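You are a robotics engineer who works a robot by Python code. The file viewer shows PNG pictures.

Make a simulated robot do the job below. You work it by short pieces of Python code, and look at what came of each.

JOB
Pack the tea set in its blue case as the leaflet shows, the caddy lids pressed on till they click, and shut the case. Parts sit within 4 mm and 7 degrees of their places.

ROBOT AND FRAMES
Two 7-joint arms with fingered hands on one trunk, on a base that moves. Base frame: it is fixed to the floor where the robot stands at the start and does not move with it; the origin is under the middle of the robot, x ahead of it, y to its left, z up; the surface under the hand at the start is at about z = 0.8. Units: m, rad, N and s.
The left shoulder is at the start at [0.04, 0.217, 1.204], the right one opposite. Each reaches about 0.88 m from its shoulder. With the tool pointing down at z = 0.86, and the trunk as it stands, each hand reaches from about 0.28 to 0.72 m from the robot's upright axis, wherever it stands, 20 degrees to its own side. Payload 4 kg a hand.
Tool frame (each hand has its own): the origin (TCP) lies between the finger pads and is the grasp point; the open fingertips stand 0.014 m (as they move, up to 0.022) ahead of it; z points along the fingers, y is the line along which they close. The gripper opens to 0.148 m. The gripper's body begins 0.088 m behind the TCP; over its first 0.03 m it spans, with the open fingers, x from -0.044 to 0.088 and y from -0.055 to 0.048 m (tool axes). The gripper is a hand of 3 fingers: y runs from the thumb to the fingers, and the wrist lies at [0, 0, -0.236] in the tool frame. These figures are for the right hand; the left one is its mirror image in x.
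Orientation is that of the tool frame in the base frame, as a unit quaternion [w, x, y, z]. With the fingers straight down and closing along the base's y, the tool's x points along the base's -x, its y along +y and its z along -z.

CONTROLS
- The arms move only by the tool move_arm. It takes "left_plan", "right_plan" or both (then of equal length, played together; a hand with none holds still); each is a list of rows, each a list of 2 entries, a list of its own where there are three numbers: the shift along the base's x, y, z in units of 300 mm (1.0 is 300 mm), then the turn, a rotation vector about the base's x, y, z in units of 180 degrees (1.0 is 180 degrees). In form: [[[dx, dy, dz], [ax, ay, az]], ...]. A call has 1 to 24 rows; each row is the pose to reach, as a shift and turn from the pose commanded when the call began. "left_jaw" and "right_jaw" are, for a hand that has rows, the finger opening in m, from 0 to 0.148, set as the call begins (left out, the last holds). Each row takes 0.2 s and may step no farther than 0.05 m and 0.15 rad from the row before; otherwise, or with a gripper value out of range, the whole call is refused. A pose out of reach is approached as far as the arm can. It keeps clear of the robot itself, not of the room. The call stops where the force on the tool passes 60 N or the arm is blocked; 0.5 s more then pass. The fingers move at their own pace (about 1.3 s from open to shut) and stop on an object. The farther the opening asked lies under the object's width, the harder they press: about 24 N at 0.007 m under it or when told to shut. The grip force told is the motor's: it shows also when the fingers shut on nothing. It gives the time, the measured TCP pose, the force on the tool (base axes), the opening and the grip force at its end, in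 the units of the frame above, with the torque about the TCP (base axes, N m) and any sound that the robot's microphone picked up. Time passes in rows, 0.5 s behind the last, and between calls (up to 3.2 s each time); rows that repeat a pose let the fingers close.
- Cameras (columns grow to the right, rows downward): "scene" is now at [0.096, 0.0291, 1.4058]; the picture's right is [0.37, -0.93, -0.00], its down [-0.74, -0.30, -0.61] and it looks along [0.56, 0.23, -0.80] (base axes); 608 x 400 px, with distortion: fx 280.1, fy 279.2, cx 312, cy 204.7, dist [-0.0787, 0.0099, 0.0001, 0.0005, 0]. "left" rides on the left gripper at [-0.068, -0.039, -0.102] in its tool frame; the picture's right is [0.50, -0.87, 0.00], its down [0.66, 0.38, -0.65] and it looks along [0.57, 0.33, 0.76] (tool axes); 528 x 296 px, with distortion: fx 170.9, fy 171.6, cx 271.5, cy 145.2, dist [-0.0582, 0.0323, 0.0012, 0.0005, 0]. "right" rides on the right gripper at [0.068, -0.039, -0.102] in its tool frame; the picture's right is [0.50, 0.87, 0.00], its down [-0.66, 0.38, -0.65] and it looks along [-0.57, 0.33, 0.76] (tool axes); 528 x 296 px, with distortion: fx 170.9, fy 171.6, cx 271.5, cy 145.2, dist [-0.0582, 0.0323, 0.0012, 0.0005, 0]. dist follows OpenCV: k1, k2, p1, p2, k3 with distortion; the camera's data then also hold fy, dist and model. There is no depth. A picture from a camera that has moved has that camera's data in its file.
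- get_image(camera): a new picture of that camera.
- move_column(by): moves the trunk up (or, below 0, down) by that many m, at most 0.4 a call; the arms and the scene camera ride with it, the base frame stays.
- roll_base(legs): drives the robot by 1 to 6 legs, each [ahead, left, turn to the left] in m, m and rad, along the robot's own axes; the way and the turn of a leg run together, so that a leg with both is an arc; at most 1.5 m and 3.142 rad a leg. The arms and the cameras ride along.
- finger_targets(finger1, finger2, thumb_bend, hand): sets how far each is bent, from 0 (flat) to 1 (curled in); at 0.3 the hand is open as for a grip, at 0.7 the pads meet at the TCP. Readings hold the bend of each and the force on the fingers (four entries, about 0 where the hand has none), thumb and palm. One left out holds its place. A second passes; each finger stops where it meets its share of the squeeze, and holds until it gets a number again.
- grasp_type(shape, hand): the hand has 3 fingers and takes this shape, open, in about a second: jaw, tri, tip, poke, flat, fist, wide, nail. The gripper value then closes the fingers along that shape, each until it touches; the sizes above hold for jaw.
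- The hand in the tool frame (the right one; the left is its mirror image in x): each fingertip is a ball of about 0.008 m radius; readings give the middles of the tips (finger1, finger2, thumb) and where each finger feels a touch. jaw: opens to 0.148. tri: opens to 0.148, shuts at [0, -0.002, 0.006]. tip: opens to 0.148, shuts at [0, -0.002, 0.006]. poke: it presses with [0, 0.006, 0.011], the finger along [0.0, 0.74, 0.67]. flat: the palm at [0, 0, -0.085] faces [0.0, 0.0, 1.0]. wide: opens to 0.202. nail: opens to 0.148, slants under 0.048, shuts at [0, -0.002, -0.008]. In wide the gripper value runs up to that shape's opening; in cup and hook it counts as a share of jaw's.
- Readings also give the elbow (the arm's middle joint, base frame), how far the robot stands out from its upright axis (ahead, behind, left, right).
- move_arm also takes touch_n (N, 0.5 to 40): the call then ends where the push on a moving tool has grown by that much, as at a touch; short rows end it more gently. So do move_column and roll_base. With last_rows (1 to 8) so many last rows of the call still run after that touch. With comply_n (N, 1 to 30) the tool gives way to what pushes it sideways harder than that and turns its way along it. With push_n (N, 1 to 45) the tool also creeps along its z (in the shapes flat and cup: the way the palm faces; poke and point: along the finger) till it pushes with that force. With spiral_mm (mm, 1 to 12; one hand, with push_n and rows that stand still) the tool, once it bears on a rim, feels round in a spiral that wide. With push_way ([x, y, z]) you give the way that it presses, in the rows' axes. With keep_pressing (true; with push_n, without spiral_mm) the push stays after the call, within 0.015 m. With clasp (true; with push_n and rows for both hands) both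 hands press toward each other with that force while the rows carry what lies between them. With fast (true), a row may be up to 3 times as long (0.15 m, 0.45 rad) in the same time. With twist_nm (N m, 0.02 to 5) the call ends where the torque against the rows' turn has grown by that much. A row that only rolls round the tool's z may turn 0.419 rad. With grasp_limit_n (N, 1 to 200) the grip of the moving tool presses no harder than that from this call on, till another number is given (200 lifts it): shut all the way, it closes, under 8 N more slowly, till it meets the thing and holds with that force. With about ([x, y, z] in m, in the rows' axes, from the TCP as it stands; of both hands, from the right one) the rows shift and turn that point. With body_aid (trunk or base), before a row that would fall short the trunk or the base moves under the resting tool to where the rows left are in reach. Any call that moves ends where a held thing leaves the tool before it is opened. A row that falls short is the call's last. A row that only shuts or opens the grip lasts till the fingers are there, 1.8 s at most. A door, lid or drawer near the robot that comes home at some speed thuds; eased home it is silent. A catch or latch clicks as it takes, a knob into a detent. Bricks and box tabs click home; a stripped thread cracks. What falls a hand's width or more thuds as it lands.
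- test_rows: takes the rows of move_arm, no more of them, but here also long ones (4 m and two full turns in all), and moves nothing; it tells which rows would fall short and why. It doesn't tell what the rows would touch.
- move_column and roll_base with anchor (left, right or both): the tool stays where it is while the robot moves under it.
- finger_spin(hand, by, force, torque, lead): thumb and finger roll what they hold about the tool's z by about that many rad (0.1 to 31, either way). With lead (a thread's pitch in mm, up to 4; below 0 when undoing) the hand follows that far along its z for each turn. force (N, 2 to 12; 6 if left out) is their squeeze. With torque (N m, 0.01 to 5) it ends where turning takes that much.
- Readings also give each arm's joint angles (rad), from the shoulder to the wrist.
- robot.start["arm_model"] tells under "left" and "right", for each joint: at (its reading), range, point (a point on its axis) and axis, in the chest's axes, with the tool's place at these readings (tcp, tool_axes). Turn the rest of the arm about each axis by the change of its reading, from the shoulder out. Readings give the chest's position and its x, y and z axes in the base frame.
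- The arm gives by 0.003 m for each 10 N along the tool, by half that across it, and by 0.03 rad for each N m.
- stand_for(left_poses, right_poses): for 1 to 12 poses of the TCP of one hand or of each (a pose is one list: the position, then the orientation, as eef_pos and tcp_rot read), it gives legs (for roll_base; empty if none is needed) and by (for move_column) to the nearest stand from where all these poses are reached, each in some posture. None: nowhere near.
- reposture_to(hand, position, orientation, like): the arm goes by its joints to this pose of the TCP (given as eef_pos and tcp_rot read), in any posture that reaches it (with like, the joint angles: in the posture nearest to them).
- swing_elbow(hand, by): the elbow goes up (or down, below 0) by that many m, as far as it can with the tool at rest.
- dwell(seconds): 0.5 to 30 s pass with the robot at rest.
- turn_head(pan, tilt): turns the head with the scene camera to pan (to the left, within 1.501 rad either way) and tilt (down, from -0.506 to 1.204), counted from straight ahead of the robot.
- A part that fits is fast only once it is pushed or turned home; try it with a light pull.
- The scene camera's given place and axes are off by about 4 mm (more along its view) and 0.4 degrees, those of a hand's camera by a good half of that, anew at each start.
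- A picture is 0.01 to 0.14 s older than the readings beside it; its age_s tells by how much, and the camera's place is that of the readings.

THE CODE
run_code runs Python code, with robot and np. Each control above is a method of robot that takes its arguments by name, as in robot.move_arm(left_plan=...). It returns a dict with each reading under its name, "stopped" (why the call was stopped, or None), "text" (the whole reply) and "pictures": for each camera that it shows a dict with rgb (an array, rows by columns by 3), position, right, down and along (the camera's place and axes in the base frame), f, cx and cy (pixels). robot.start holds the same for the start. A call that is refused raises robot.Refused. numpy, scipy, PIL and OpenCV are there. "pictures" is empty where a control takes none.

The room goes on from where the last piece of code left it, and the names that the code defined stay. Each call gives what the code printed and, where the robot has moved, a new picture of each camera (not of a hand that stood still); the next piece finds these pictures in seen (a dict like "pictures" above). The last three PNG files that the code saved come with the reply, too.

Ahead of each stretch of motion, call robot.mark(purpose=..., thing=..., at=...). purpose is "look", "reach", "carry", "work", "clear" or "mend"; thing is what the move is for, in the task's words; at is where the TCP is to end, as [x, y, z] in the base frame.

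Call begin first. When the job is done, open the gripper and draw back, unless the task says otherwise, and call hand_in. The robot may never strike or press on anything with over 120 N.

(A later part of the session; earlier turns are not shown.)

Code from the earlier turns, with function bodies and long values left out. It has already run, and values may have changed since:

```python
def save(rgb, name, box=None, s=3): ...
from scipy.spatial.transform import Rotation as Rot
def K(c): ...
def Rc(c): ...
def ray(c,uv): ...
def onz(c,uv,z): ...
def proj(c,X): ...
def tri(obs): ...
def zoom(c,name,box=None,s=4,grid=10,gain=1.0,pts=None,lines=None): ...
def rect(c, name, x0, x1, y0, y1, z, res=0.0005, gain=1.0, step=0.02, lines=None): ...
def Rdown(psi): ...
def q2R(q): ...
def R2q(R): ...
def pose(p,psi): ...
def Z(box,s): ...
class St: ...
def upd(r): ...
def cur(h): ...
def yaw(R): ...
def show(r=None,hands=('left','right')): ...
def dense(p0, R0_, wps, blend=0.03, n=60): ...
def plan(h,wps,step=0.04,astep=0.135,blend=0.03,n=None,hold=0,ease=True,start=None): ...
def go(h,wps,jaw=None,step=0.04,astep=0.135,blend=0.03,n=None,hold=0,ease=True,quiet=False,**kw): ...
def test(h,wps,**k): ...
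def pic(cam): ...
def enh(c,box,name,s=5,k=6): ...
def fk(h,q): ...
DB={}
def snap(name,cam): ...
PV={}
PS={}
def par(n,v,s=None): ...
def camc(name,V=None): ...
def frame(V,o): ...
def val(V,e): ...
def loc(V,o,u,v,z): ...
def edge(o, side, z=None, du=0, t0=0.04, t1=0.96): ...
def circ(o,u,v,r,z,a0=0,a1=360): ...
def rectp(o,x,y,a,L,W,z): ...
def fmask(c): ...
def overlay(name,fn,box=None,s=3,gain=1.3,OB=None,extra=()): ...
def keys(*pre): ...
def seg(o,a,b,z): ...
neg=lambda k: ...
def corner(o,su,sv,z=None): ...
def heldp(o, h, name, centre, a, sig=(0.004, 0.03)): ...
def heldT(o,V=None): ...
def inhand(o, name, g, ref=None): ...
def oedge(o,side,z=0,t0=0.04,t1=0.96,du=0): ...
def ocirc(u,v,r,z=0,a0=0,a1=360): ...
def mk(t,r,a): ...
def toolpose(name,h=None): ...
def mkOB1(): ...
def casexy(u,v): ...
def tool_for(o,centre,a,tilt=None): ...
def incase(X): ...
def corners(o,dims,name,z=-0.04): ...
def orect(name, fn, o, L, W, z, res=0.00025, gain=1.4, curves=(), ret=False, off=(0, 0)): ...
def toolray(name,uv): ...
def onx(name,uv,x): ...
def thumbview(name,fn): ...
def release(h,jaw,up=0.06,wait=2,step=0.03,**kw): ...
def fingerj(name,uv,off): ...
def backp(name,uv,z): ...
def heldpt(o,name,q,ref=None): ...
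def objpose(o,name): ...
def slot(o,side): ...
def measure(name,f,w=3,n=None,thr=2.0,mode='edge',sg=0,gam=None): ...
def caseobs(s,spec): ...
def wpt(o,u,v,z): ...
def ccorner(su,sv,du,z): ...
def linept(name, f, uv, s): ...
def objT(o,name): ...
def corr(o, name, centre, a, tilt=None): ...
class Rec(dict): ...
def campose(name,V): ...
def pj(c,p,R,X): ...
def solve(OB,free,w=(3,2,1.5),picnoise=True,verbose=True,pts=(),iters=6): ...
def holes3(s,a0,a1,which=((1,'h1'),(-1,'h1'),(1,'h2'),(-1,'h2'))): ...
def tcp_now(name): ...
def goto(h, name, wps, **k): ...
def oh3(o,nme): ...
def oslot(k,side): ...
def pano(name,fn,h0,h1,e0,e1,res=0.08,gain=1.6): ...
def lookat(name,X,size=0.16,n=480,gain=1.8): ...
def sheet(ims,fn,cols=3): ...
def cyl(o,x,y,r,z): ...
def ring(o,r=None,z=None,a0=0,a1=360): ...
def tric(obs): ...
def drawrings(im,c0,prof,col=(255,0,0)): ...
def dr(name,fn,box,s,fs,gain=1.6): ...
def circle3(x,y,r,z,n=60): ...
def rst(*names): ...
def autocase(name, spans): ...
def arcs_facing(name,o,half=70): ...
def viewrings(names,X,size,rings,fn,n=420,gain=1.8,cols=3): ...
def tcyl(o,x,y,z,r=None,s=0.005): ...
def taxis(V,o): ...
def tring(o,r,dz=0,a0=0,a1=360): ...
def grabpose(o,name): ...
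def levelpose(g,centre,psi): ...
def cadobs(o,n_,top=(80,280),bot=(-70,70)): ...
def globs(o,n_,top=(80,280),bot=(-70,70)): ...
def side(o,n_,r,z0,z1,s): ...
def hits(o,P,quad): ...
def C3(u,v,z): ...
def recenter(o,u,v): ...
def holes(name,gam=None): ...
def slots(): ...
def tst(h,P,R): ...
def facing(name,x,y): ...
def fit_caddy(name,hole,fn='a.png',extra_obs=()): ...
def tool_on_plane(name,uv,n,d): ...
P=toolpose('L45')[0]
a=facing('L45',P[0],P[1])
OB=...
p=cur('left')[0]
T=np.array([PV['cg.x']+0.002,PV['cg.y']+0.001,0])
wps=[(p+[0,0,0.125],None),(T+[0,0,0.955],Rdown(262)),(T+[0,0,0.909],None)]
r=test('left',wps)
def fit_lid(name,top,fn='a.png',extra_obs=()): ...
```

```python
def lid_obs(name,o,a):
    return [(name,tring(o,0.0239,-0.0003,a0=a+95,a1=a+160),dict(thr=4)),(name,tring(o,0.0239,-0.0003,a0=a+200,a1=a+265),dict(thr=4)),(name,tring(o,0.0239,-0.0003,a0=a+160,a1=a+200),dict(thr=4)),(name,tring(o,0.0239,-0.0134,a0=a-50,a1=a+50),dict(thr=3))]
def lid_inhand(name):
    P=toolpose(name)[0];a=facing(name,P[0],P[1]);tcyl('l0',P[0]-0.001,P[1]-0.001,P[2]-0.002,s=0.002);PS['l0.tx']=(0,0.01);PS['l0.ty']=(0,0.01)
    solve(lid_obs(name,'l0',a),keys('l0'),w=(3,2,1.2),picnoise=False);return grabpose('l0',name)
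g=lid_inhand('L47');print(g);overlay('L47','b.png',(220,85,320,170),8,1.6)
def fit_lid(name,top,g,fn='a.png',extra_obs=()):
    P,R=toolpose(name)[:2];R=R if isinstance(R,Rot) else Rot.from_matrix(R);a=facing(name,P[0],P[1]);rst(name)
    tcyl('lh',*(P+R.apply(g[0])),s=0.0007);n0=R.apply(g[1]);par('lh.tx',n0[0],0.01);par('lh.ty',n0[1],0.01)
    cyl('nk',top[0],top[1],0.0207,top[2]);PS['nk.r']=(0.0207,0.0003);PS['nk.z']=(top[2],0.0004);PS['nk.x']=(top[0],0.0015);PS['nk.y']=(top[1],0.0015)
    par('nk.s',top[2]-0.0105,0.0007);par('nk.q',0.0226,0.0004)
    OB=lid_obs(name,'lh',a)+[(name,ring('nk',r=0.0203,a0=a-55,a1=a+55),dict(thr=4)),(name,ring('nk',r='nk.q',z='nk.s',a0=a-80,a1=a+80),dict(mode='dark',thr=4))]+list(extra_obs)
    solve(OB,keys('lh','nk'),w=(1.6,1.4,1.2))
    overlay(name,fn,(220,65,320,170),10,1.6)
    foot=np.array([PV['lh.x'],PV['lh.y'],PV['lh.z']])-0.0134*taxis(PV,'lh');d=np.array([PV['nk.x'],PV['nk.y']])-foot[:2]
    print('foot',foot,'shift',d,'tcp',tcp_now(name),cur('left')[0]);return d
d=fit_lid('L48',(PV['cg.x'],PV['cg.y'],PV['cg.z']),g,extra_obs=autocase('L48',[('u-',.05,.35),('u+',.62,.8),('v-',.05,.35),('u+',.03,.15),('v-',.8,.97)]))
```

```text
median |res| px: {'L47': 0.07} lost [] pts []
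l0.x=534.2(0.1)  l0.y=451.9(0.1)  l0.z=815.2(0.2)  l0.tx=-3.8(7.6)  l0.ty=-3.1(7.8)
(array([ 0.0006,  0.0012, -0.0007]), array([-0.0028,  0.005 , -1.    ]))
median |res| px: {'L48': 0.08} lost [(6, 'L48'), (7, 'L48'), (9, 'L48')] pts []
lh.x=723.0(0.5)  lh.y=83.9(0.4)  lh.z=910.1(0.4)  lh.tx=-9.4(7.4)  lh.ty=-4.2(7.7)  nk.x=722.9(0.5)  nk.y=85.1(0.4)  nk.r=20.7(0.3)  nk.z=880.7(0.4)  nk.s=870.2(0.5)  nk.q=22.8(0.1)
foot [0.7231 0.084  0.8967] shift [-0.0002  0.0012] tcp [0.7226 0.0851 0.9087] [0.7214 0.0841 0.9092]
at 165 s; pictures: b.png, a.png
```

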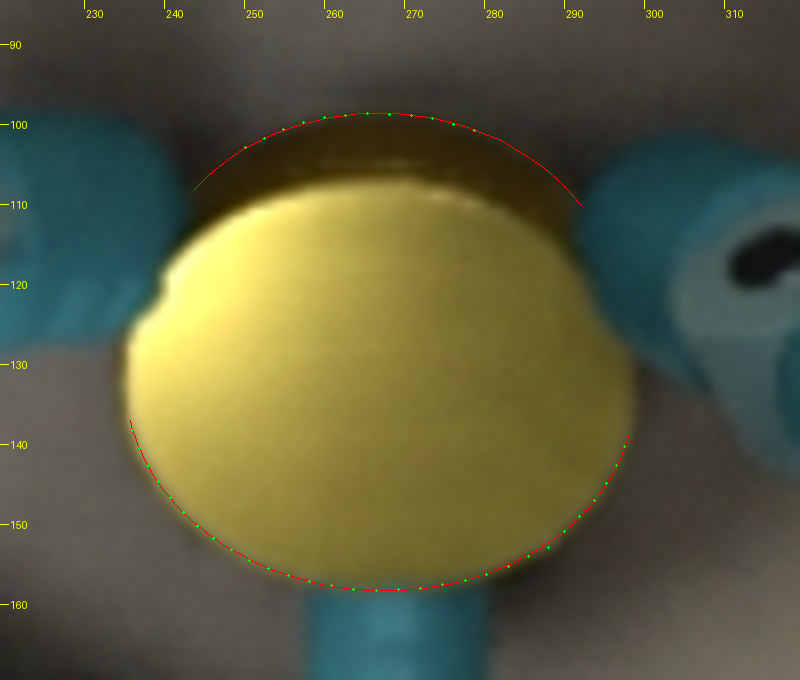

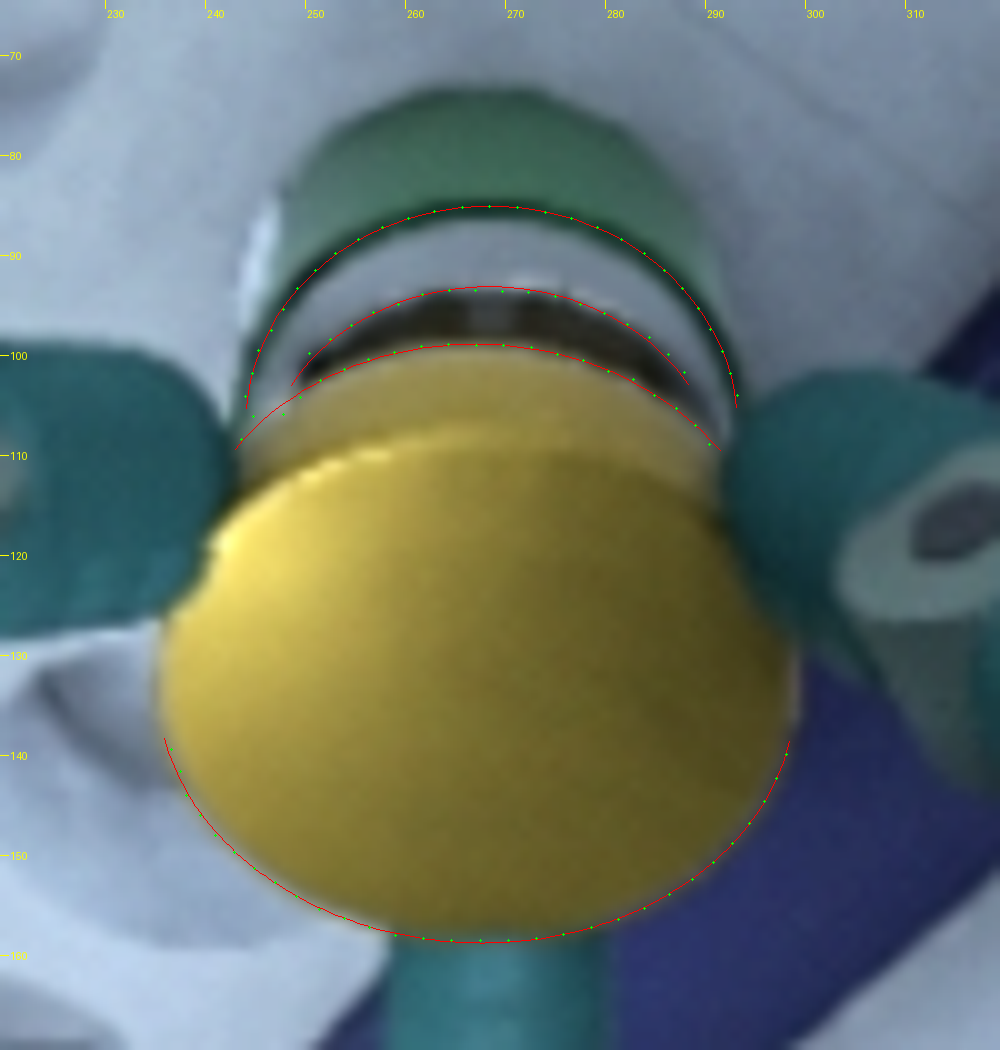

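```python
print(toolpose('L48')[0],toolpose('L43')[0])
def rel(h,shifts,**kw):
    rows=[[[float(x)/0.3 for x in s],[0,0,0]] for s in shifts]
    r=upd(robot.move_arm(**{h+'_plan':rows},**kw));show(r,(h,));return r
dx,dy=-0.0012,0.0008
rel('left',[(dx*.6,dy*.6,-0.006),(dx,dy,-0.011),(dx,dy,-0.013)])
snap('L49','left');DB['L49']['open']=False;DB['L49']['masks']=[]
print(toolpose('L49')[0])
P,R=toolpose('L49')[:2];R=R if isinstance(R,Rot) else Rot.from_matrix(R);a=facing('L49',P[0],P[1])
tcyl('lh',*(P+R.apply(g[0])),s=0.0004);n0=R.apply(g[1]);par('lh.tx',n0[0],0.01);par('lh.ty',n0[1],0.01)
PS['nk.s']=(0.8702,0.0004);PS['nk.q']=(0.0228,0.0001)
solve(lid_obs('L49','lh',a)+[('L49',ring('nk',r='nk.q',z='nk.s',a0=a-60,a1=a+60),dict(mode='dark',thr=4))],keys('lh')+['nk.x','nk.y','nk.s','nk.q'],w=(2,1.4,1.2),picnoise=False)
overlay('L49','a.png',(220,65,320,170),10,1.6)
```

```text
[0.7227 0.0854 0.9089] [0.719  0.0826 0.9132]
t 166.3 stopped: None base [0.0747, -0.0877, -0.002] chest [0.0836, -0.094, 1.287]
  left [0.7205, 0.0866, 0.8965] yaw -98.3 z [ 0.006  0.004 -1.   ] F [-0.9, 0.5, 0.2] M [-0.02, 0.01, -0.02] gap 0.0428 gf 15.9 bend [0.58, 0.59, 0.59] ff [14.7, 15.0, 0.1, 0.0, 14.1, 0.1]
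    tips [[-0.0261, 0.0158, 0.0045], [0.0252, 0.0156, 0.0059], [0.0001, -0.0263, 0.0046]] q [1.299, 0.278, -1.501, 0.785, -2.255, 1.644, 1.45]
   ['left_touch: [[-0.0216, 0.0127, 0.0055], [0.0207, 0.0129, 0.0051], [0.0012, -0.0219, 0.0038]]', "left joints allow a turn about the tool's z of: [4.538, -1.745]"]
[0.7212 0.0859 0.8948]
median |res| px: {'L49': 0.07} lost [] pts []
lh.x=722.0(0.1)  lh.y=84.5(0.1)  lh.z=895.9(0.2)  lh.tx=-3.2(7.1)  lh.ty=-14.5(7.4)  nk.x=721.7(0.2)  nk.y=84.6(0.2)  nk.s=870.2(0.4)  nk.q=22.8(0.1)
at 166 s; pictures: scene, left, a.png
```

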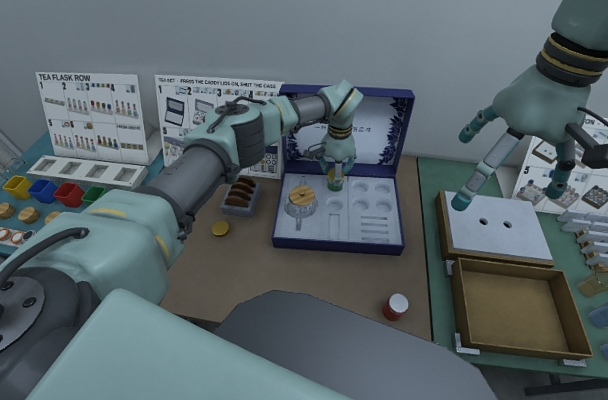

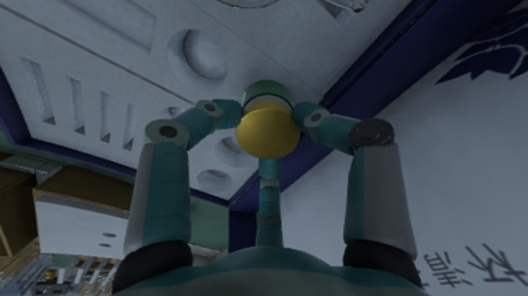

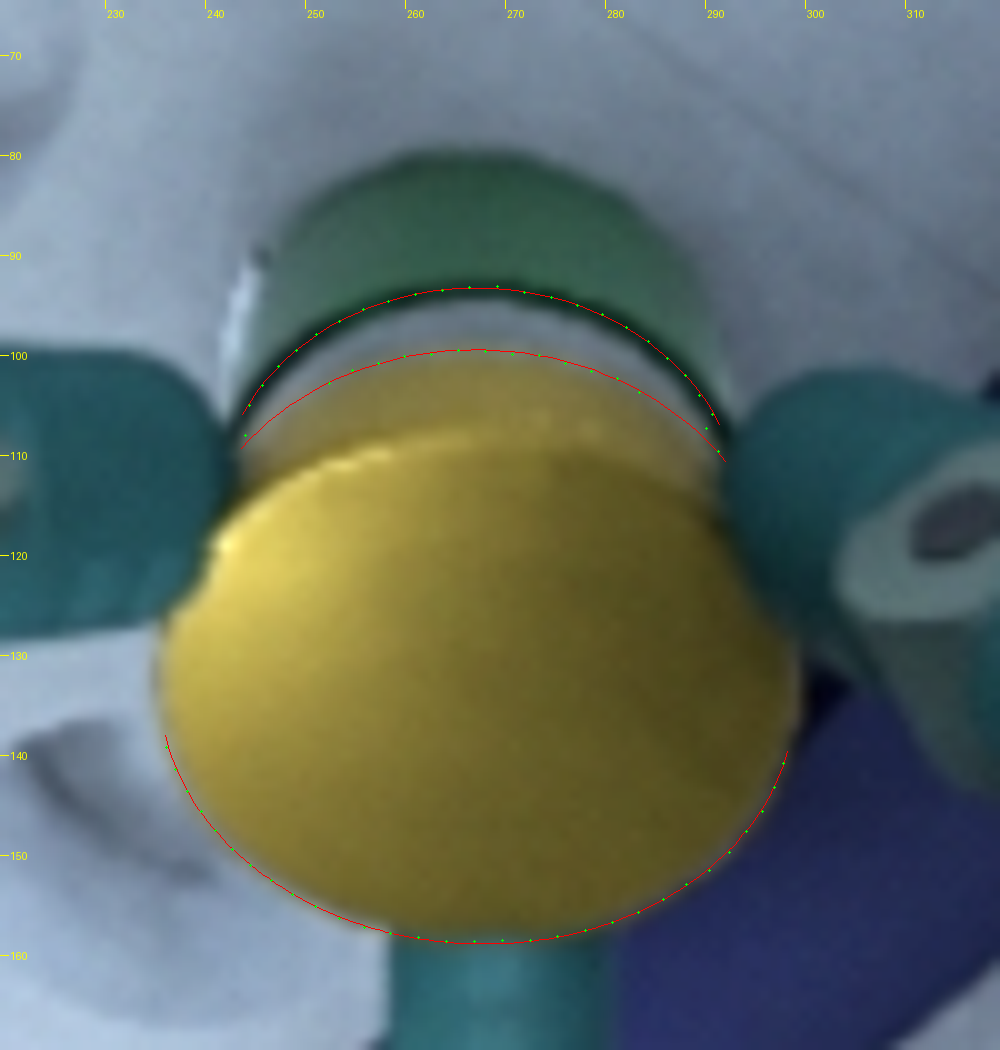

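```python
robot.mark(purpose='work',thing='caddy lid',at=[0.7212,0.0859,0.882])
r=rel('left',[(0,0,-0.003*k) for k in range(1,7)],touch_n=5)
snap('L50','left');DB['L50']['open']=False;DB['L50']['masks']=[]
print(toolpose('L50')[0]);zoom(DB['L50'],'b.png',(210,55,330,170),8,10,1.6)
```

```text
t 168.2 stopped: stopped in row 6 (left hand): the force on the tool changed by as much as was asked; the commanded pose now lies on the row's line, as far along as the tool got base [0.0747, -0.0877, -0.002] chest [0.0837, -0.094, 1.287]
  left [0.7222, 0.0853, 0.8844] yaw -98.4 z [ 0.004  0.004 -1.   ] F [-0.8, -0.4, 0.7] M [-0.01, 0.05, 0.02] gap 0.0428 gf 16.4 bend [0.58, 0.59, 0.59] ff [15.3, 15.4, 0.0, 0.0, 14.2, 0.0]
    tips [[-0.0262, 0.0146, 0.0057], [0.0252, 0.0156, 0.0059], [0.0001, -0.0263, 0.0046]] q [1.281, 0.262, -1.499, 0.747, -2.25, 1.621, 1.438]
   ['left_touch: [[-0.022, 0.0127, 0.0048], [0.0217, 0.013, 0.0039], [0.0012, -0.0219, 0.0042]]', "left joints allow a turn about the tool's z of: [4.363, -1.745]", 'heard: snap', "stopped in row 6 (left hand): the force on the tool changed by as much as was asked; the commanded pose now lies on the row's line, as far along as the tool got"]
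[0.7213 0.0865 0.8845]
at 168 s; pictures: scene, left, b.png
```

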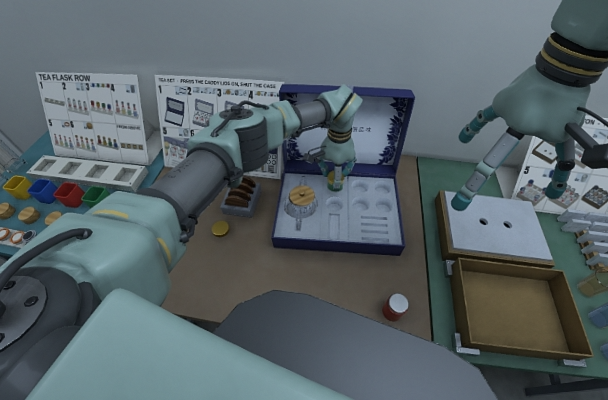

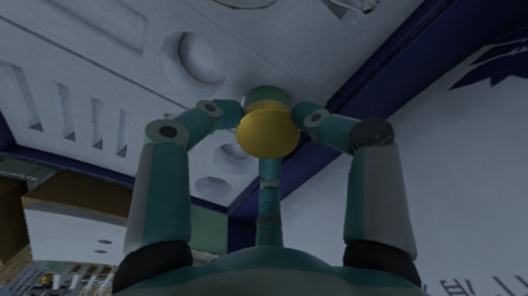

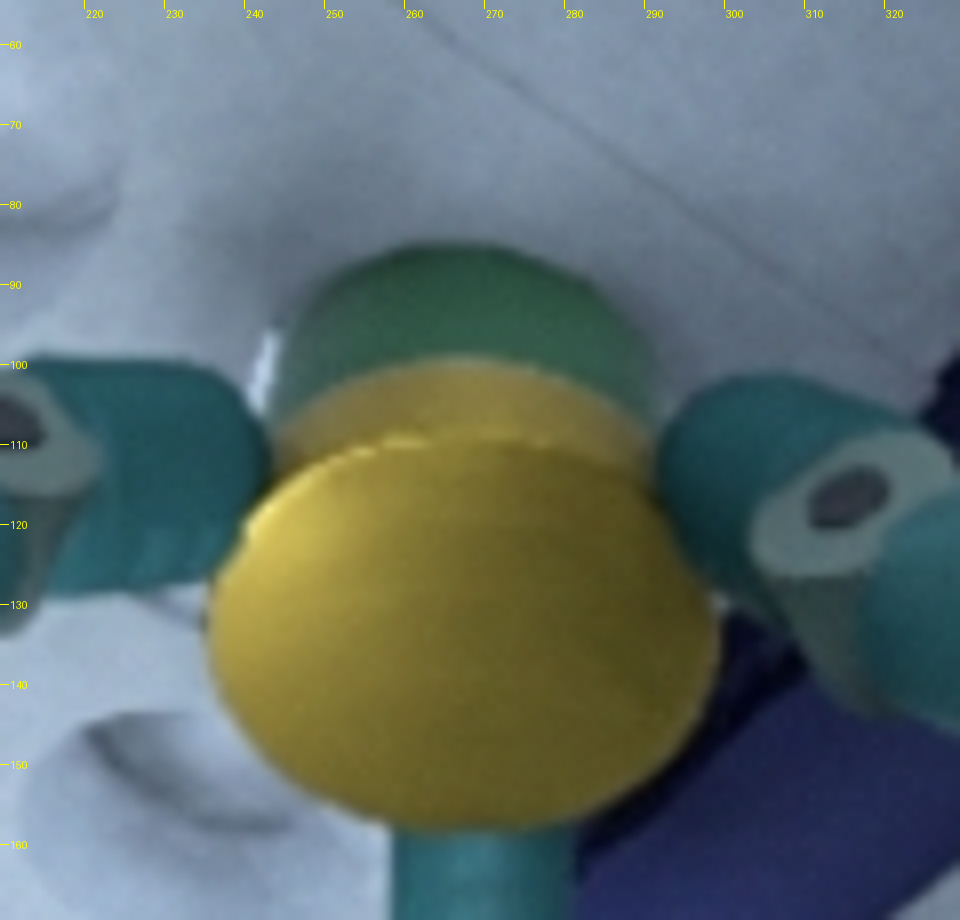

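```python
r=rel('left',[(0,0,0.003),(0,0,0.005)])
snap('L51','left');DB['L51']['open']=False;DB['L51']['masks']=[]
print(toolpose('L51')[0]);zoom(DB['L51'],'b.png',(210,55,330,170),8,10,1.6)
```

```text
t 169.0 stopped: None base [0.0747, -0.0877, -0.002] chest [0.0835, -0.0941, 1.287]
  left [0.7216, 0.086, 0.8897] yaw -98.4 z [ 0.004  0.004 -1.   ] F [-0.7, -0.2, -0.6] M [-0.07, 0.09, -0.02] gap 0.0429 gf 16.0 bend [0.58, 0.59, 0.59] ff [15.4, 15.1, 0.0, 0.0, 13.9, 0.0]
    tips [[-0.0262, 0.0146, 0.0057], [0.0252, 0.0156, 0.0059], [-0.0002, -0.0266, 0.006]] q [1.286, 0.267, -1.501, 0.761, -2.25, 1.628, 1.442]
   ['left_touch: [[-0.022, 0.0122, 0.0053], [0.0209, 0.0129, 0.0042], [0.0011, -0.0221, 0.0039]]', "left joints allow a turn about the tool's z of: [4.363, -1.745]"]
[0.7215 0.0868 0.8882]
at 169 s; pictures: scene, left, b.png
```

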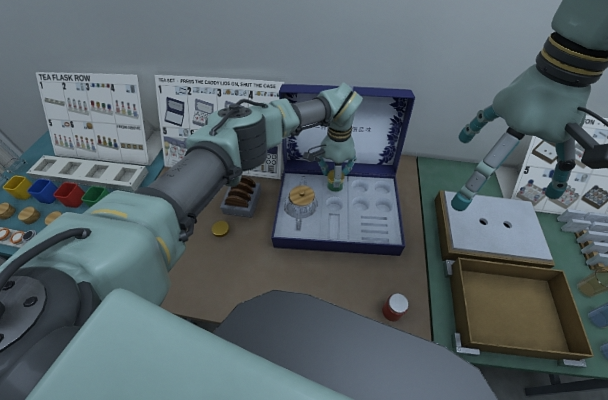

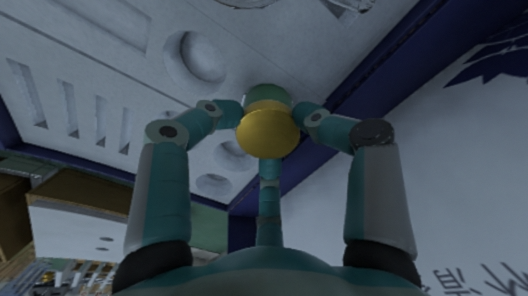

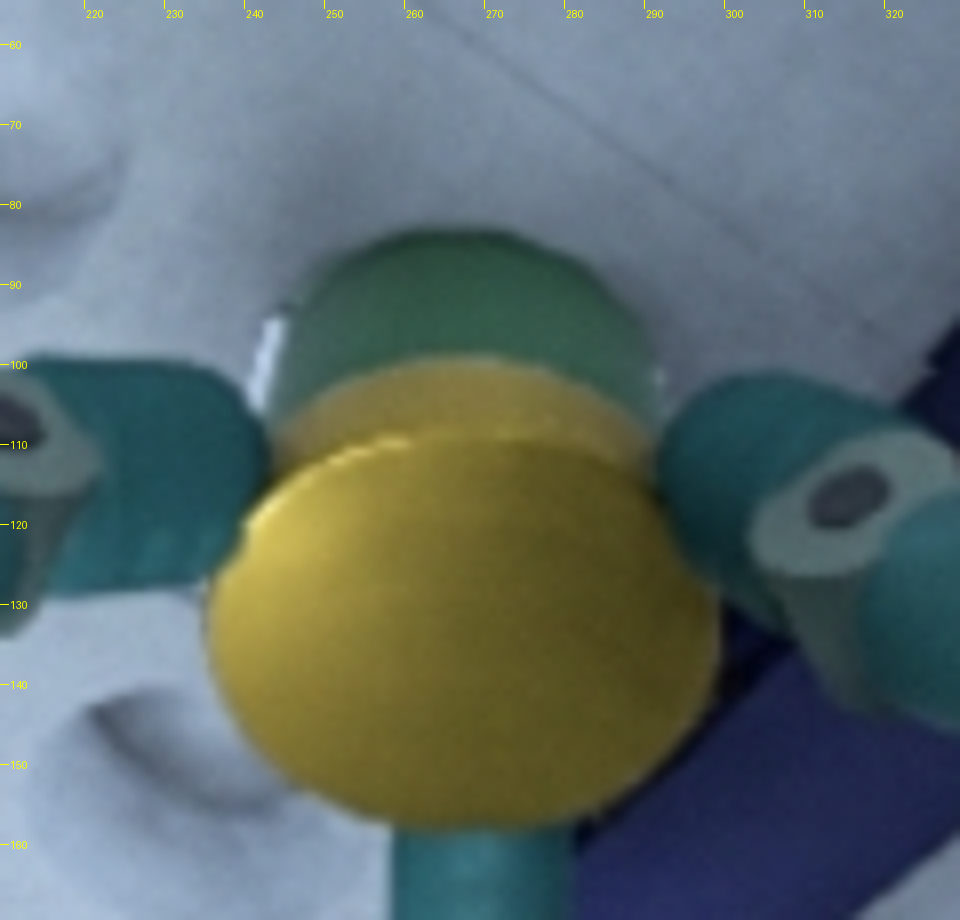

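```python
r=rel('left',[(-0.0008,-0.001,-0.003),(-0.001,-0.0012,-0.006),(-0.001,-0.0012,-0.009)],touch_n=4)
robot.mark(purpose='clear',thing='caddy lid',at=[0.721,0.085,0.94])
go('left',[(None,None)],jaw=0.064,n=1)
def go2(wl,wr,jl=None,jr=None,check=True,**k):
    N=max(len(plan('left',wl,**k)),len(plan('right',wr,**k)));a=dict(left_plan=plan('left',wl,n=N,**k),right_plan=plan('right',wr,n=N,**k))
    t=robot.test_rows(**a)['text'];print(N,t[:400])
    if check and 'every row' not in t: return None
    if jl is not None: a['left_jaw']=jl
    if jr is not None: a['right_jaw']=jr
    r=upd(robot.move_arm(**a));show(r);return r
def tilted(psi,heading,deg):
    h=np.radians(heading);return Rot.from_rotvec(np.radians(deg)*np.array([np.sin(h),-np.cos(h),0]))*Rdown(psi)
RR=tilted(122.6,35,8);print(RR.as_matrix()[:,2])
robot.mark(purpose='reach',thing='red caddy',at=[0.4258,-0.1681,0.852])
p=cur('left')[0]
wl=[(p+[-0.002,0,0.065],None),([0.4731,0.3455,0.945],Rdown(252.7)),([0.4731,0.3455,0.85],None)]
wr=[([0.424,-0.169,0.99],RR),([0.4250,-0.1687,0.897],None)]
if go2(wl,wr,jr=0.074,blend=0.04) is not None:
    for n_,c_ in(('L52','left'),('R24','right'),('S33','scene')): snap(n_,c_);DB[n_]['open']=False;DB[n_]['masks']=[]
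```

```text
t 170.3 stopped: stopped in row 3 (left hand): the force on the tool changed by as much as was asked; the commanded pose now lies on the row's line, as far along as the tool got base [0.0747, -0.0877, -0.002] chest [0.0838, -0.094, 1.287]
  left [0.7213, 0.0853, 0.8837] yaw -98.4 z [ 0.004  0.004 -1.   ] F [-0.2, -0.8, 1.2] M [0.01, 0.06, -0.01] gap 0.0429 gf 16.2 bend [0.59, 0.59, 0.59] ff [15.3, 15.4, 0.0, 0.1, 14.4, 0.0]
    tips [[-0.0249, 0.015, 0.0049], [0.0252, 0.0156, 0.0059], [-0.0006, -0.0267, 0.0051]] q [1.281, 0.262, -1.501, 0.75, -2.251, 1.62, 1.443]
   ['left_touch: [[-0.022, 0.0122, 0.005], [0.0211, 0.0124, 0.0034], [0.0003, -0.0218, 0.0049]]', "left joints allow a turn about the tool's z of: [4.363, -1.745]", "stopped in row 3 (left hand): the force on the tool changed by as much as was asked; the commanded pose now lies on the row's line, as far along as the tool got"]
t 171.5 stopped: None base [0.0747, -0.0877, -0.002] chest [0.0835, -0.094, 1.287]
  left [0.7204, 0.0845, 0.8842] yaw -98.4 z [ 0.006  0.006 -1.   ] F [-0.4, 0.0, 0.2] M [0.01, 0.01, -0.01] gap 0.0635 gf 0.1 bend [0.53, 0.53, 0.53] ff [0.0, 0.1, 0.0, 0.0, 0.0, 0.0]
    tips [[-0.0339, 0.02, 0.0054], [0.0334, 0.0204, 0.0067], [-0.0006, -0.0395, 0.0065]] q [1.279, 0.267, -1.501, 0.763, -2.253, 1.62, 1.452]
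   ['left_mean force: [0.03, -0.05, 0.71]', 'right_mean force: [-0.21, -0.12, 0.15]', "left joints allow a turn about the tool's z of: [4.363, -1.745]"]
[ 0.114   0.0798 -0.9903]
14 every row is in reach
left fingertips at the last pose, as now bent (base frame): [[0.435, 0.336, 0.844], [0.5, 0.316, 0.844], [0.485, 0.384, 0.844]]
right fingertips at the last pose, as now bent (base frame): [[0.343, -0.171, 0.882], [0.461, -0.095, 0.902], [0.468, -0.237, 0.891]]
t 175.5 stopped: None base [0.0747, -0.0877, -0.002] chest [0.0814, -0.0908, 1.2871]
  left [0.4737, 0.3456, 0.85] yaw -107.1 z [-0.002 -0.002 -1.   ] F [-0.4, -0.1, 0.9] M [0.0, -0.02, 0.0] gap 0.0632 gf 0.1 bend [0.53, 0.53, 0.53] ff [0.0, 0.0, 0.0, 0.0, 0.0, 0.1]
    tips [[-0.0339, 0.02, 0.0054], [0.0334, 0.0204, 0.0067], [-0.0006, -0.0395, 0.0065]] q [1.031, 1.234, -1.536, 1.752, -2.227, 1.344, 1.471]
  right [0.424, -0.1683, 0.8968] yaw 122.8 z [ 0.108  0.078 -0.991] F [-0.4, -0.6, 0.1] M [-0.04, -0.01, 0.01] gap 0.0733 gf 0.2 bend [0.5, 0.5, 0.5] ff [0.0, 0.1, 0.0, 0.0, 0.0, 0.0]
    tips [[0.0386, 0.0216, 0.006], [-0.0385, 0.0221, 0.0061], [-0.0001, -0.0451, 0.0065]] q [1.251, 0.504, -1.796, 2.25, -2.674, 1.695, 2.304]
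   ["left joints allow a turn about the tool's z of: [4.538, -1.571]", "right joints allow a turn about the tool's z of: [0.873, -6.109]"]
at 176 s; pictures: scene, right, left
```

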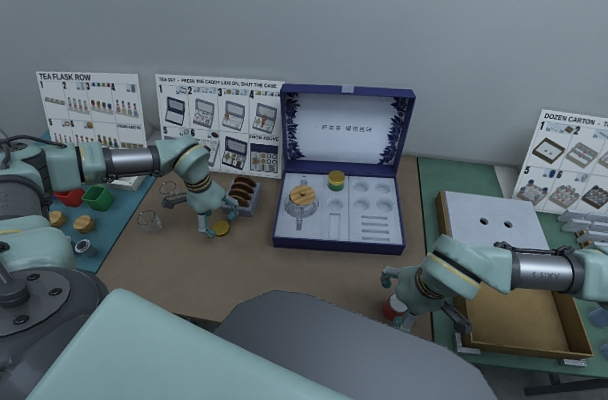

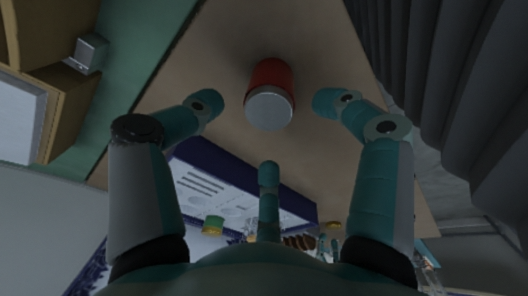

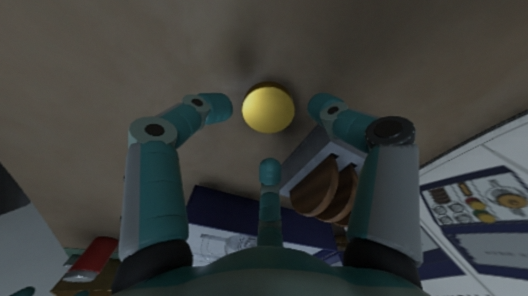

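```python
print({k:round(PV[k],4) for k in keys('right')},{k:PS[k] for k in keys('right')})
OB=cadobs('rc','R24')+[side('rc','R24','cad.R',.803,.85,1),side('rc','R24','cad.R',.803,.85,-1)]+autocase('R24',[('u-',.03,.2),('v-',.05,.9),('u+',.03,.25)])
OB+=autocase('S33',[('u-',.05,.95),('v-',.05,.9),('v+',.05,.95),('u+',.05,.4)])+autocase('R23',[('u-',.05,.85),('v-',.05,.9),('u+',.05,.4)])
overlay('R24','b.png',(140,40,340,260),5,1.6,OB=OB)
for k in ('case.x','case.y','case.a'): PS[k]=(PV[k],0.001 if k!='case.a' else 0.004)
PS['rc.x']=(PV['rc.x'],0.0006);PS['rc.y']=(PV['rc.y'],0.0006)
for k in keys('right'): PS[k]=(PV[k],0.002 if '.t' in k else 0.003)
solve(OB,['rc.x','rc.y','case.x','case.y','case.a']+keys('right'),w=(4,2,1.5))
overlay('R24','a.png',(140,40,340,260),5,1.6);print(tcp_now('R24'),toolpose('R24')[0],cur('right')[0])
solve(globs('g2','L52',(70,290))+globs('g2','L41',(70,290)),['g2.x','g2.y'],w=(2,1.5,1.2));print(tcp_now('L52'),toolpose('L52')[0],cur('left')[0])
```

```text
{'right.t0': 0.0043, 'right.r0': -0.0005, 'right.t1': 0.0001, 'right.r1': -0.0024, 'right.t2': -0.0027, 'right.r2': 0.0028} {'right.t0': (0.0, 0.0025), 'right.r0': (0.0, 0.004), 'right.t1': (0.0, 0.0025), 'right.r1': (0.0, 0.004), 'right.t2': (0.0, 0.0025), 'right.r2': (0.0, 0.004)}
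median |res| px: {'R23': 0.08, 'R24': 0.19, 'S33': 0.1} lost [(6, 'R24')] pts []
rc.x=425.2(0.5)  rc.y=-167.9(0.5)  case.x=648.6(0.6)  case.y=48.2(0.6)  case.a=17.54(0.10)  right.t0=4.4(0.9)  right.r0=-0.07(0.10)  right.t1=-1.0(0.8)  right.r1=0.05(0.12)  right.t2=-0.4(0.7)  right.r2=0.15(0.11)
[ 0.4245 -0.1686  0.8966] [ 0.4249 -0.1687  0.8975] [ 0.424  -0.1683  0.8968]
median |res| px: {'L41': 0.07, 'L52': 0.08} lost [] pts []
g2.x=473.5(0.5)  g2.y=344.2(0.6)
[0.473  0.3459 0.8489] [0.473  0.3452 0.8494] [0.4737 0.3456 0.85  ]
at 176 s; pictures: b.png, a.png
```

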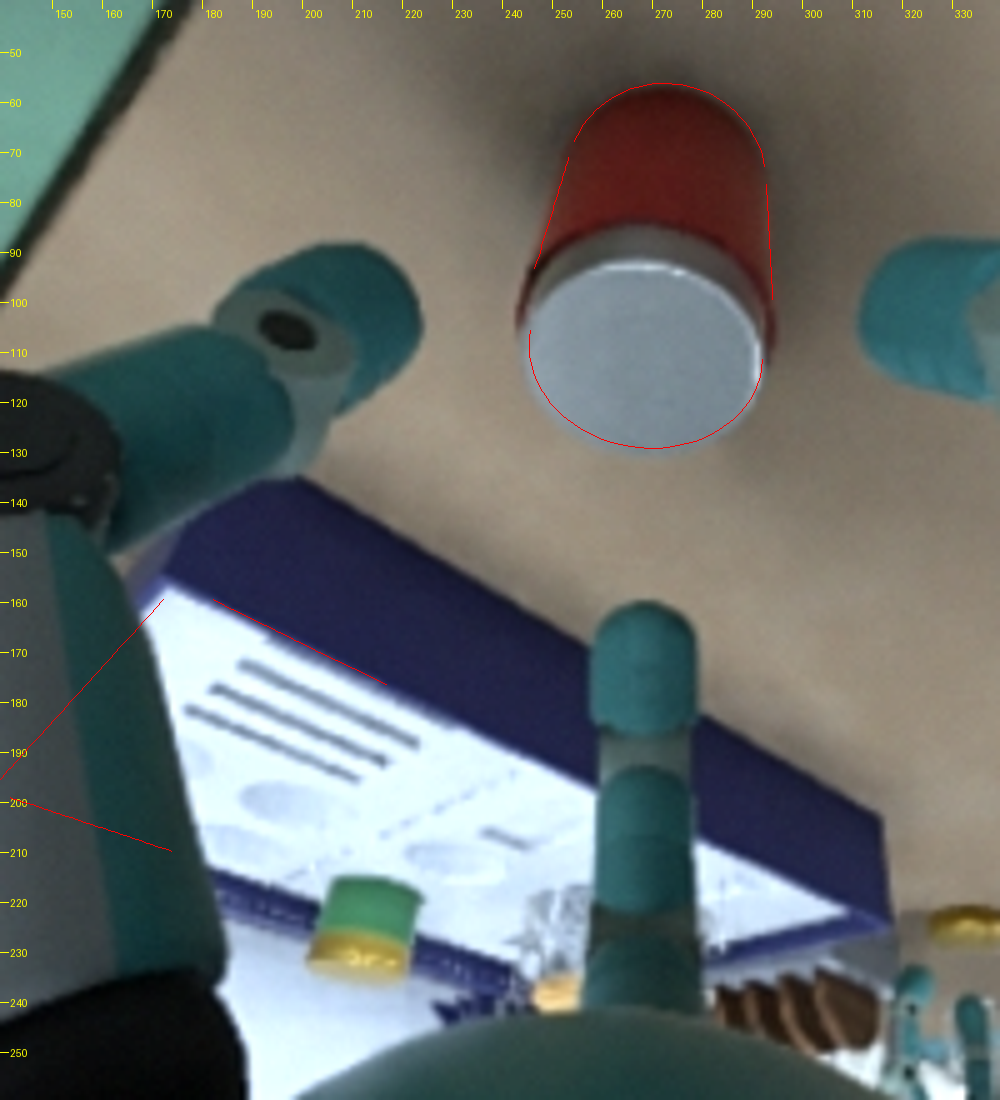

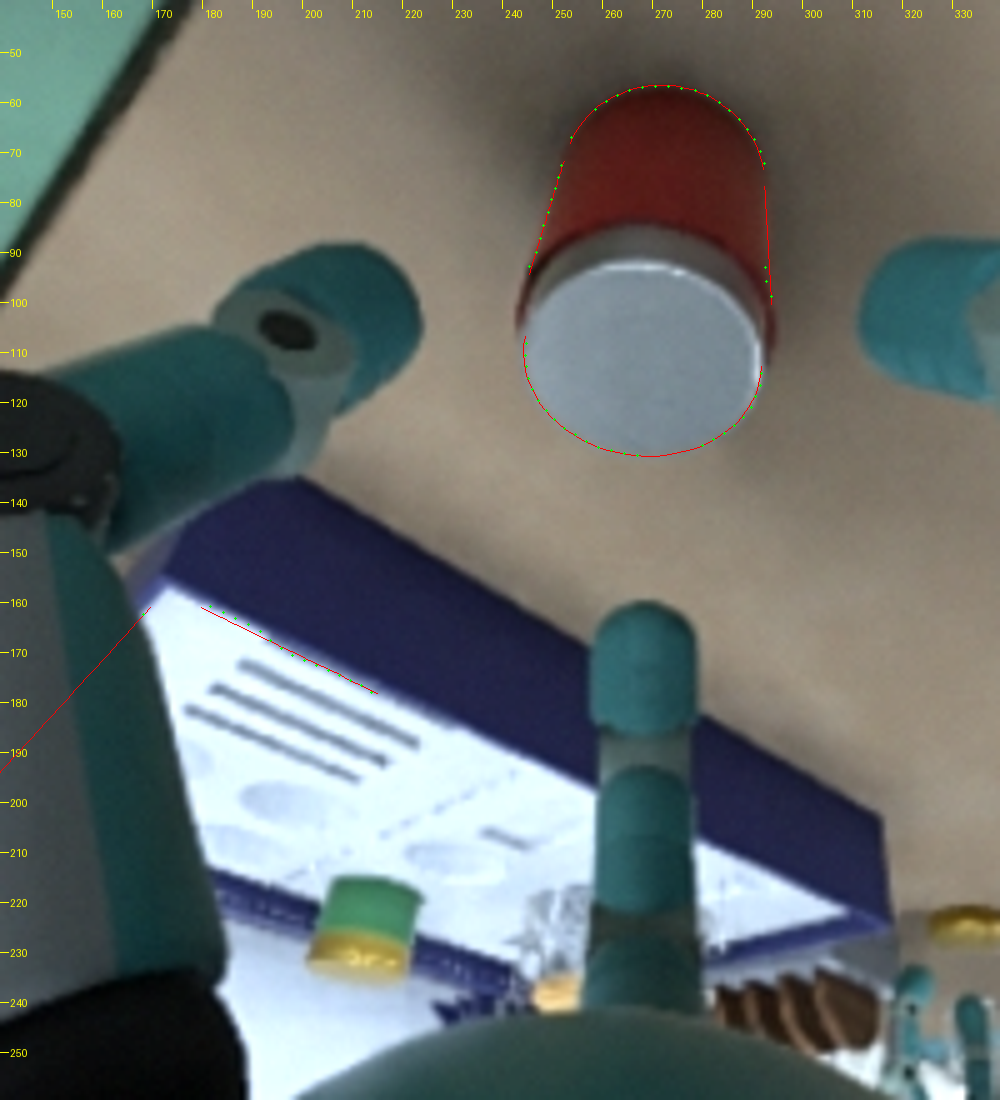

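```python
dl=np.array([PV['g2.x'],PV['g2.y'],0.8143])-tcp_now('L52');dr=np.array([PV['rc.x']-0.0005,PV['rc.y']-0.0004,0.852])-tcp_now('R24')
go2([(cur('left')[0]+dl,None)],[(cur('right')[0]+dr,None)],step=0.018)
z=[[[0,0,0],[0,0,0]]]
upd(robot.move_arm(left_plan=z,right_plan=z,left_jaw=0.0,right_jaw=0.0,grasp_limit_n=12));show()
for n_,c_ in(('L53','left'),('R25','right')): snap(n_,c_);DB[n_]['open']=False;DB[n_]['masks']=[]
zoom(DB['R25'],'b.png',(190,50,350,190),6,10,1.6)
```

```text
3 every row is in reach
left fingertips at the last pose, as now bent (base frame): [[0.435, 0.335, 0.809], [0.5, 0.315, 0.809], [0.485, 0.382, 0.809]]
right fingertips at the last pose, as now bent (base frame): [[0.381, -0.169, 0.842], [0.444, -0.129, 0.852], [0.449, -0.205, 0.847]]
t 176.7 stopped: None base [0.0747, -0.0877, -0.002] chest [0.0813, -0.0909, 1.2871]
  left [0.4737, 0.3438, 0.8142] yaw -107.1 z [-0.002 -0.002 -1.   ] F [0.0, 0.3, -0.7] M [-0.01, 0.04, -0.02] gap 0.0632 gf 0.0 bend [0.53, 0.53, 0.53] ff [0.0, 0.0, 0.1, 0.0, 0.1, 0.0]
    tips [[-0.0339, 0.02, 0.0054], [0.0334, 0.0204, 0.0067], [-0.0006, -0.0395, 0.0065]] q [0.963, 1.187, -1.538, 1.686, -2.234, 1.265, 1.496]
  right [0.423, -0.1677, 0.8529] yaw 122.8 z [ 0.108  0.078 -0.991] F [0.4, 0.2, 0.3] M [-0.04, 0.0, 0.0] gap 0.0733 gf 0.1 bend [0.5, 0.5, 0.5] ff [0.0, 0.0, 0.0, 0.1, 0.1, 0.0]
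    tips [[0.0386, 0.0216, 0.006], [-0.0385, 0.0221, 0.0061], [-0.0001, -0.0451, 0.0065]] q [1.157, 0.499, -1.831, 2.166, -2.751, 1.63, 2.293]
   ["left joints allow a turn about the tool's z of: [4.712, -1.571]", "right joints allow a turn about the tool's z of: [0.873, -6.109]"]
t 178.6 stopped: None base [0.0747, -0.0877, -0.002] chest [0.0815, -0.0909, 1.2871]
  left [0.4738, 0.3438, 0.8142] yaw -107.1 z [-0.002 -0.002 -1.   ] F [-0.2, -0.2, 0.0] M [0.01, 0.01, -0.01] gap 0.0436 gf 11.5 bend [0.58, 0.59, 0.59] ff [9.8, 10.5, 0.1, 0.1, 9.9, 0.1]
    tips [[-0.0257, 0.0153, 0.0047], [0.025, 0.0143, 0.0046], [0.0007, -0.0283, 0.0061]] q [0.963, 1.187, -1.538, 1.686, -2.234, 1.265, 1.497]
  right [0.4246, -0.1686, 0.8531] yaw 122.8 z [ 0.108  0.078 -0.991] F [-0.4, -0.4, -1.3] M [0.02, -0.01, 0.01] gap 0.0434 gf 12.2 bend [0.6, 0.58, 0.58] ff [10.6, 11.3, 0.0, 0.0, 11.7, 0.0]
    tips [[0.0246, 0.0141, 0.0067], [-0.0244, 0.0142, 0.0055], [-0.0001, -0.0298, 0.0064]] q [1.157, 0.501, -1.831, 2.166, -2.751, 1.63, 2.292]
   ['left_mean force: [0.17, -0.03, 0.11]', 'left_touch: [[-0.0205, 0.0125, 0.0035], [0.0214, 0.012, 0.0046], [-0.0004, -0.0228, 0.0037]]', 'right_mean force: [-0.14, 0.08, 0.05]', 'right_touch: [[0.0194, 0.0106, 0.0056], [-0.0211, 0.0121, 0.0055], [0.0009, -0.0248, 0.0054]]', "left joints allow a turn about the tool's z of: [4.712, -1.571]", "right joints allow a turn about the tool's z of: [0.873, -6.109]"]
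at 179 s; pictures: scene, right, left, b.png
```

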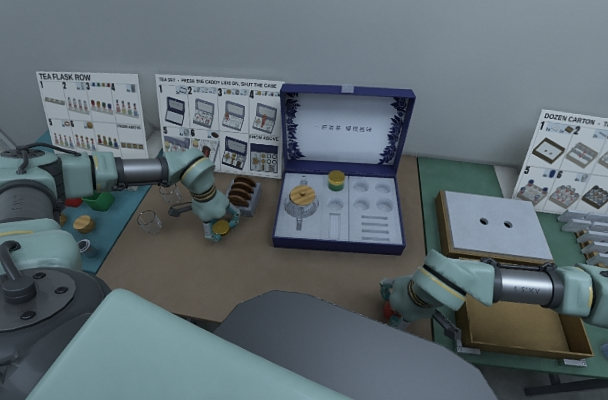

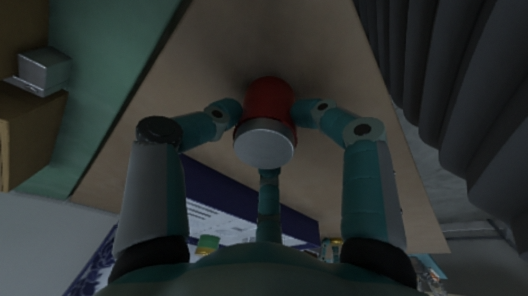

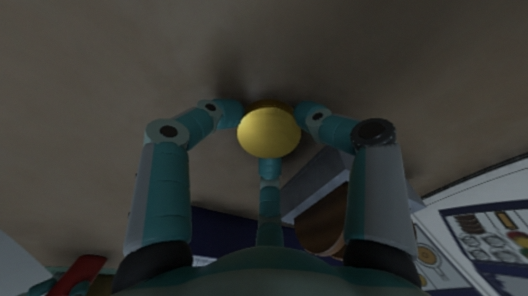

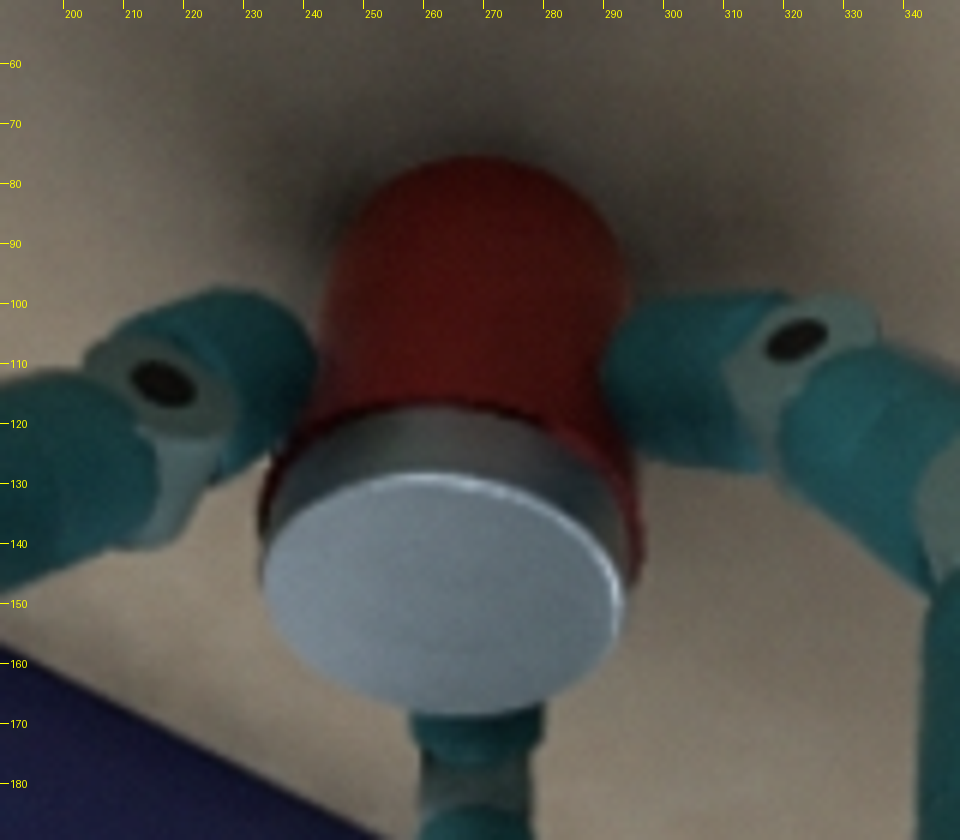

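```python
def caddy_obs(name,o,a):
    return [(name,tring(o,0.0212,a0=a+110,a1=a+250),dict(thr=3)),(name,tring(o,0.0207,a0=a-70,a1=a+70),dict(mode='light',thr=5)),(name,tring(o,0.0232,-0.0673,a0=a-55,a1=a+55),dict(thr=2))]
tcyl('ch',PV['rc.x'],PV['rc.y'],0.868,s=0.002);PS['ch.tx']=(0,0.02);PS['ch.ty']=(0,0.02)
solve(caddy_obs('R25','ch',facing('R25',PV['rc.x'],PV['rc.y'])),keys('ch'),w=(3,2,1.2),picnoise=False)
overlay('R25','a.png',(220,60,320,180),6,1.6)
gR=grabpose('ch','R25');gL=lid_inhand('L53');print(gR,gL)
H1=np.array([PV['ho.x'],PV['ho.y'],0])-0.0699*np.array([np.cos(PV['case.a']),np.sin(PV['case.a']),0]);print(H1,loc(PV,'j1',0,PV['i1.h1'],0))
def levelfrom(g,centre,R):
    n=R.apply(g[1]);ax=np.cross(n,[0,0,1.]);s=np.linalg.norm(ax)
    R=(Rot.from_rotvec(ax/s*np.arcsin(s)) if s>1e-9 else Rot.identity())*R
    return np.array(centre)-R.apply(g[0]),R
P,R=levelfrom(gR,H1+[0,0,0.926],cur('right')[1]);print(P,R.as_matrix()[:,2])
p=cur('right')[0]
wps=[(p+[0,0,0.085],None),(P+[0,0,0.035],R),(P,None)]
r=test('right',wps+[(P-[0,0,0.048],None)])
if 'every row' in r['text'] and np.hypot(PV['ch.tx'],PV['ch.ty'])<0.06:
    robot.mark(purpose='carry',thing='red caddy',at=[float(P[0]),float(P[1]),0.867])
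    go('right',wps)
    for n_,c_ in(('R26','right'),('S34','scene')): snap(n_,c_);DB[n_]['open']=False;DB[n_]['masks']=[]
    zoom(DB['R26'],'b.png',(190,30,350,180),7,10,1.6)
```

```text
median |res| px: {'R25': 0.11} lost [] pts []
ch.x=425.2(0.1)  ch.y=-167.5(0.2)  ch.z=866.6(0.2)  ch.tx=6.5(2.5)  ch.ty=-1.2(2.9)
median |res| px: {'L53': 0.09} lost [] pts []
l0.x=473.0(0.1)  l0.y=344.7(0.2)  l0.z=815.2(0.3)  l0.tx=2.3(7.9)  l0.ty=0.9(8.2)
(array([-0.0032,  0.    , -0.0131]), array([-0.1389,  0.0029, -0.9903])) (array([ 0.0007,  0.    , -0.0007]), array([ 0.0004,  0.0001, -1.    ]))
[0.653  0.0616 0.    ] [[0.6519 0.0603 0.    ]]
[0.6519 0.0609 0.9126] [ 0.1152  0.0776 -0.9903]
14 rows: every row is in reach
right fingertips at the last pose, as now bent (base frame): [[0.624, 0.061, 0.855], [0.665, 0.088, 0.862], [0.668, 0.037, 0.859]]
t 181.7 stopped: None base [0.0747, -0.0877, -0.002] chest [0.0839, -0.0899, 1.2879]
  right [0.6522, 0.0633, 0.9111] yaw 122.7 z [ 0.118  0.078 -0.99 ] F [-0.5, 0.4, -0.8] M [-0.02, 0.02, 0.03] gap 0.0434 gf 12.0 bend [0.6, 0.58, 0.58] ff [9.5, 11.9, 0.0, 0.1, 12.0, 0.0]
    tips [[0.023, 0.013, 0.0059], [-0.0244, 0.0142, 0.0055], [-0.0001, -0.0298, 0.0064]] q [1.312, -0.314, -1.604, 0.646, -2.255, 1.506, 1.553]
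   ['left_touch: [[-0.0207, 0.0131, 0.0042], [0.0208, 0.0124, 0.0038], [-0.0006, -0.0225, 0.0048]]', 'right_touch: [[0.0196, 0.01, 0.0056], [-0.0211, 0.0124, 0.005], [-0.0001, -0.0252, 0.0065]]', "right joints allow a turn about the tool's z of: [1.571, -4.538]"]
at 182 s; pictures: scene, right, a.png, b.png
```

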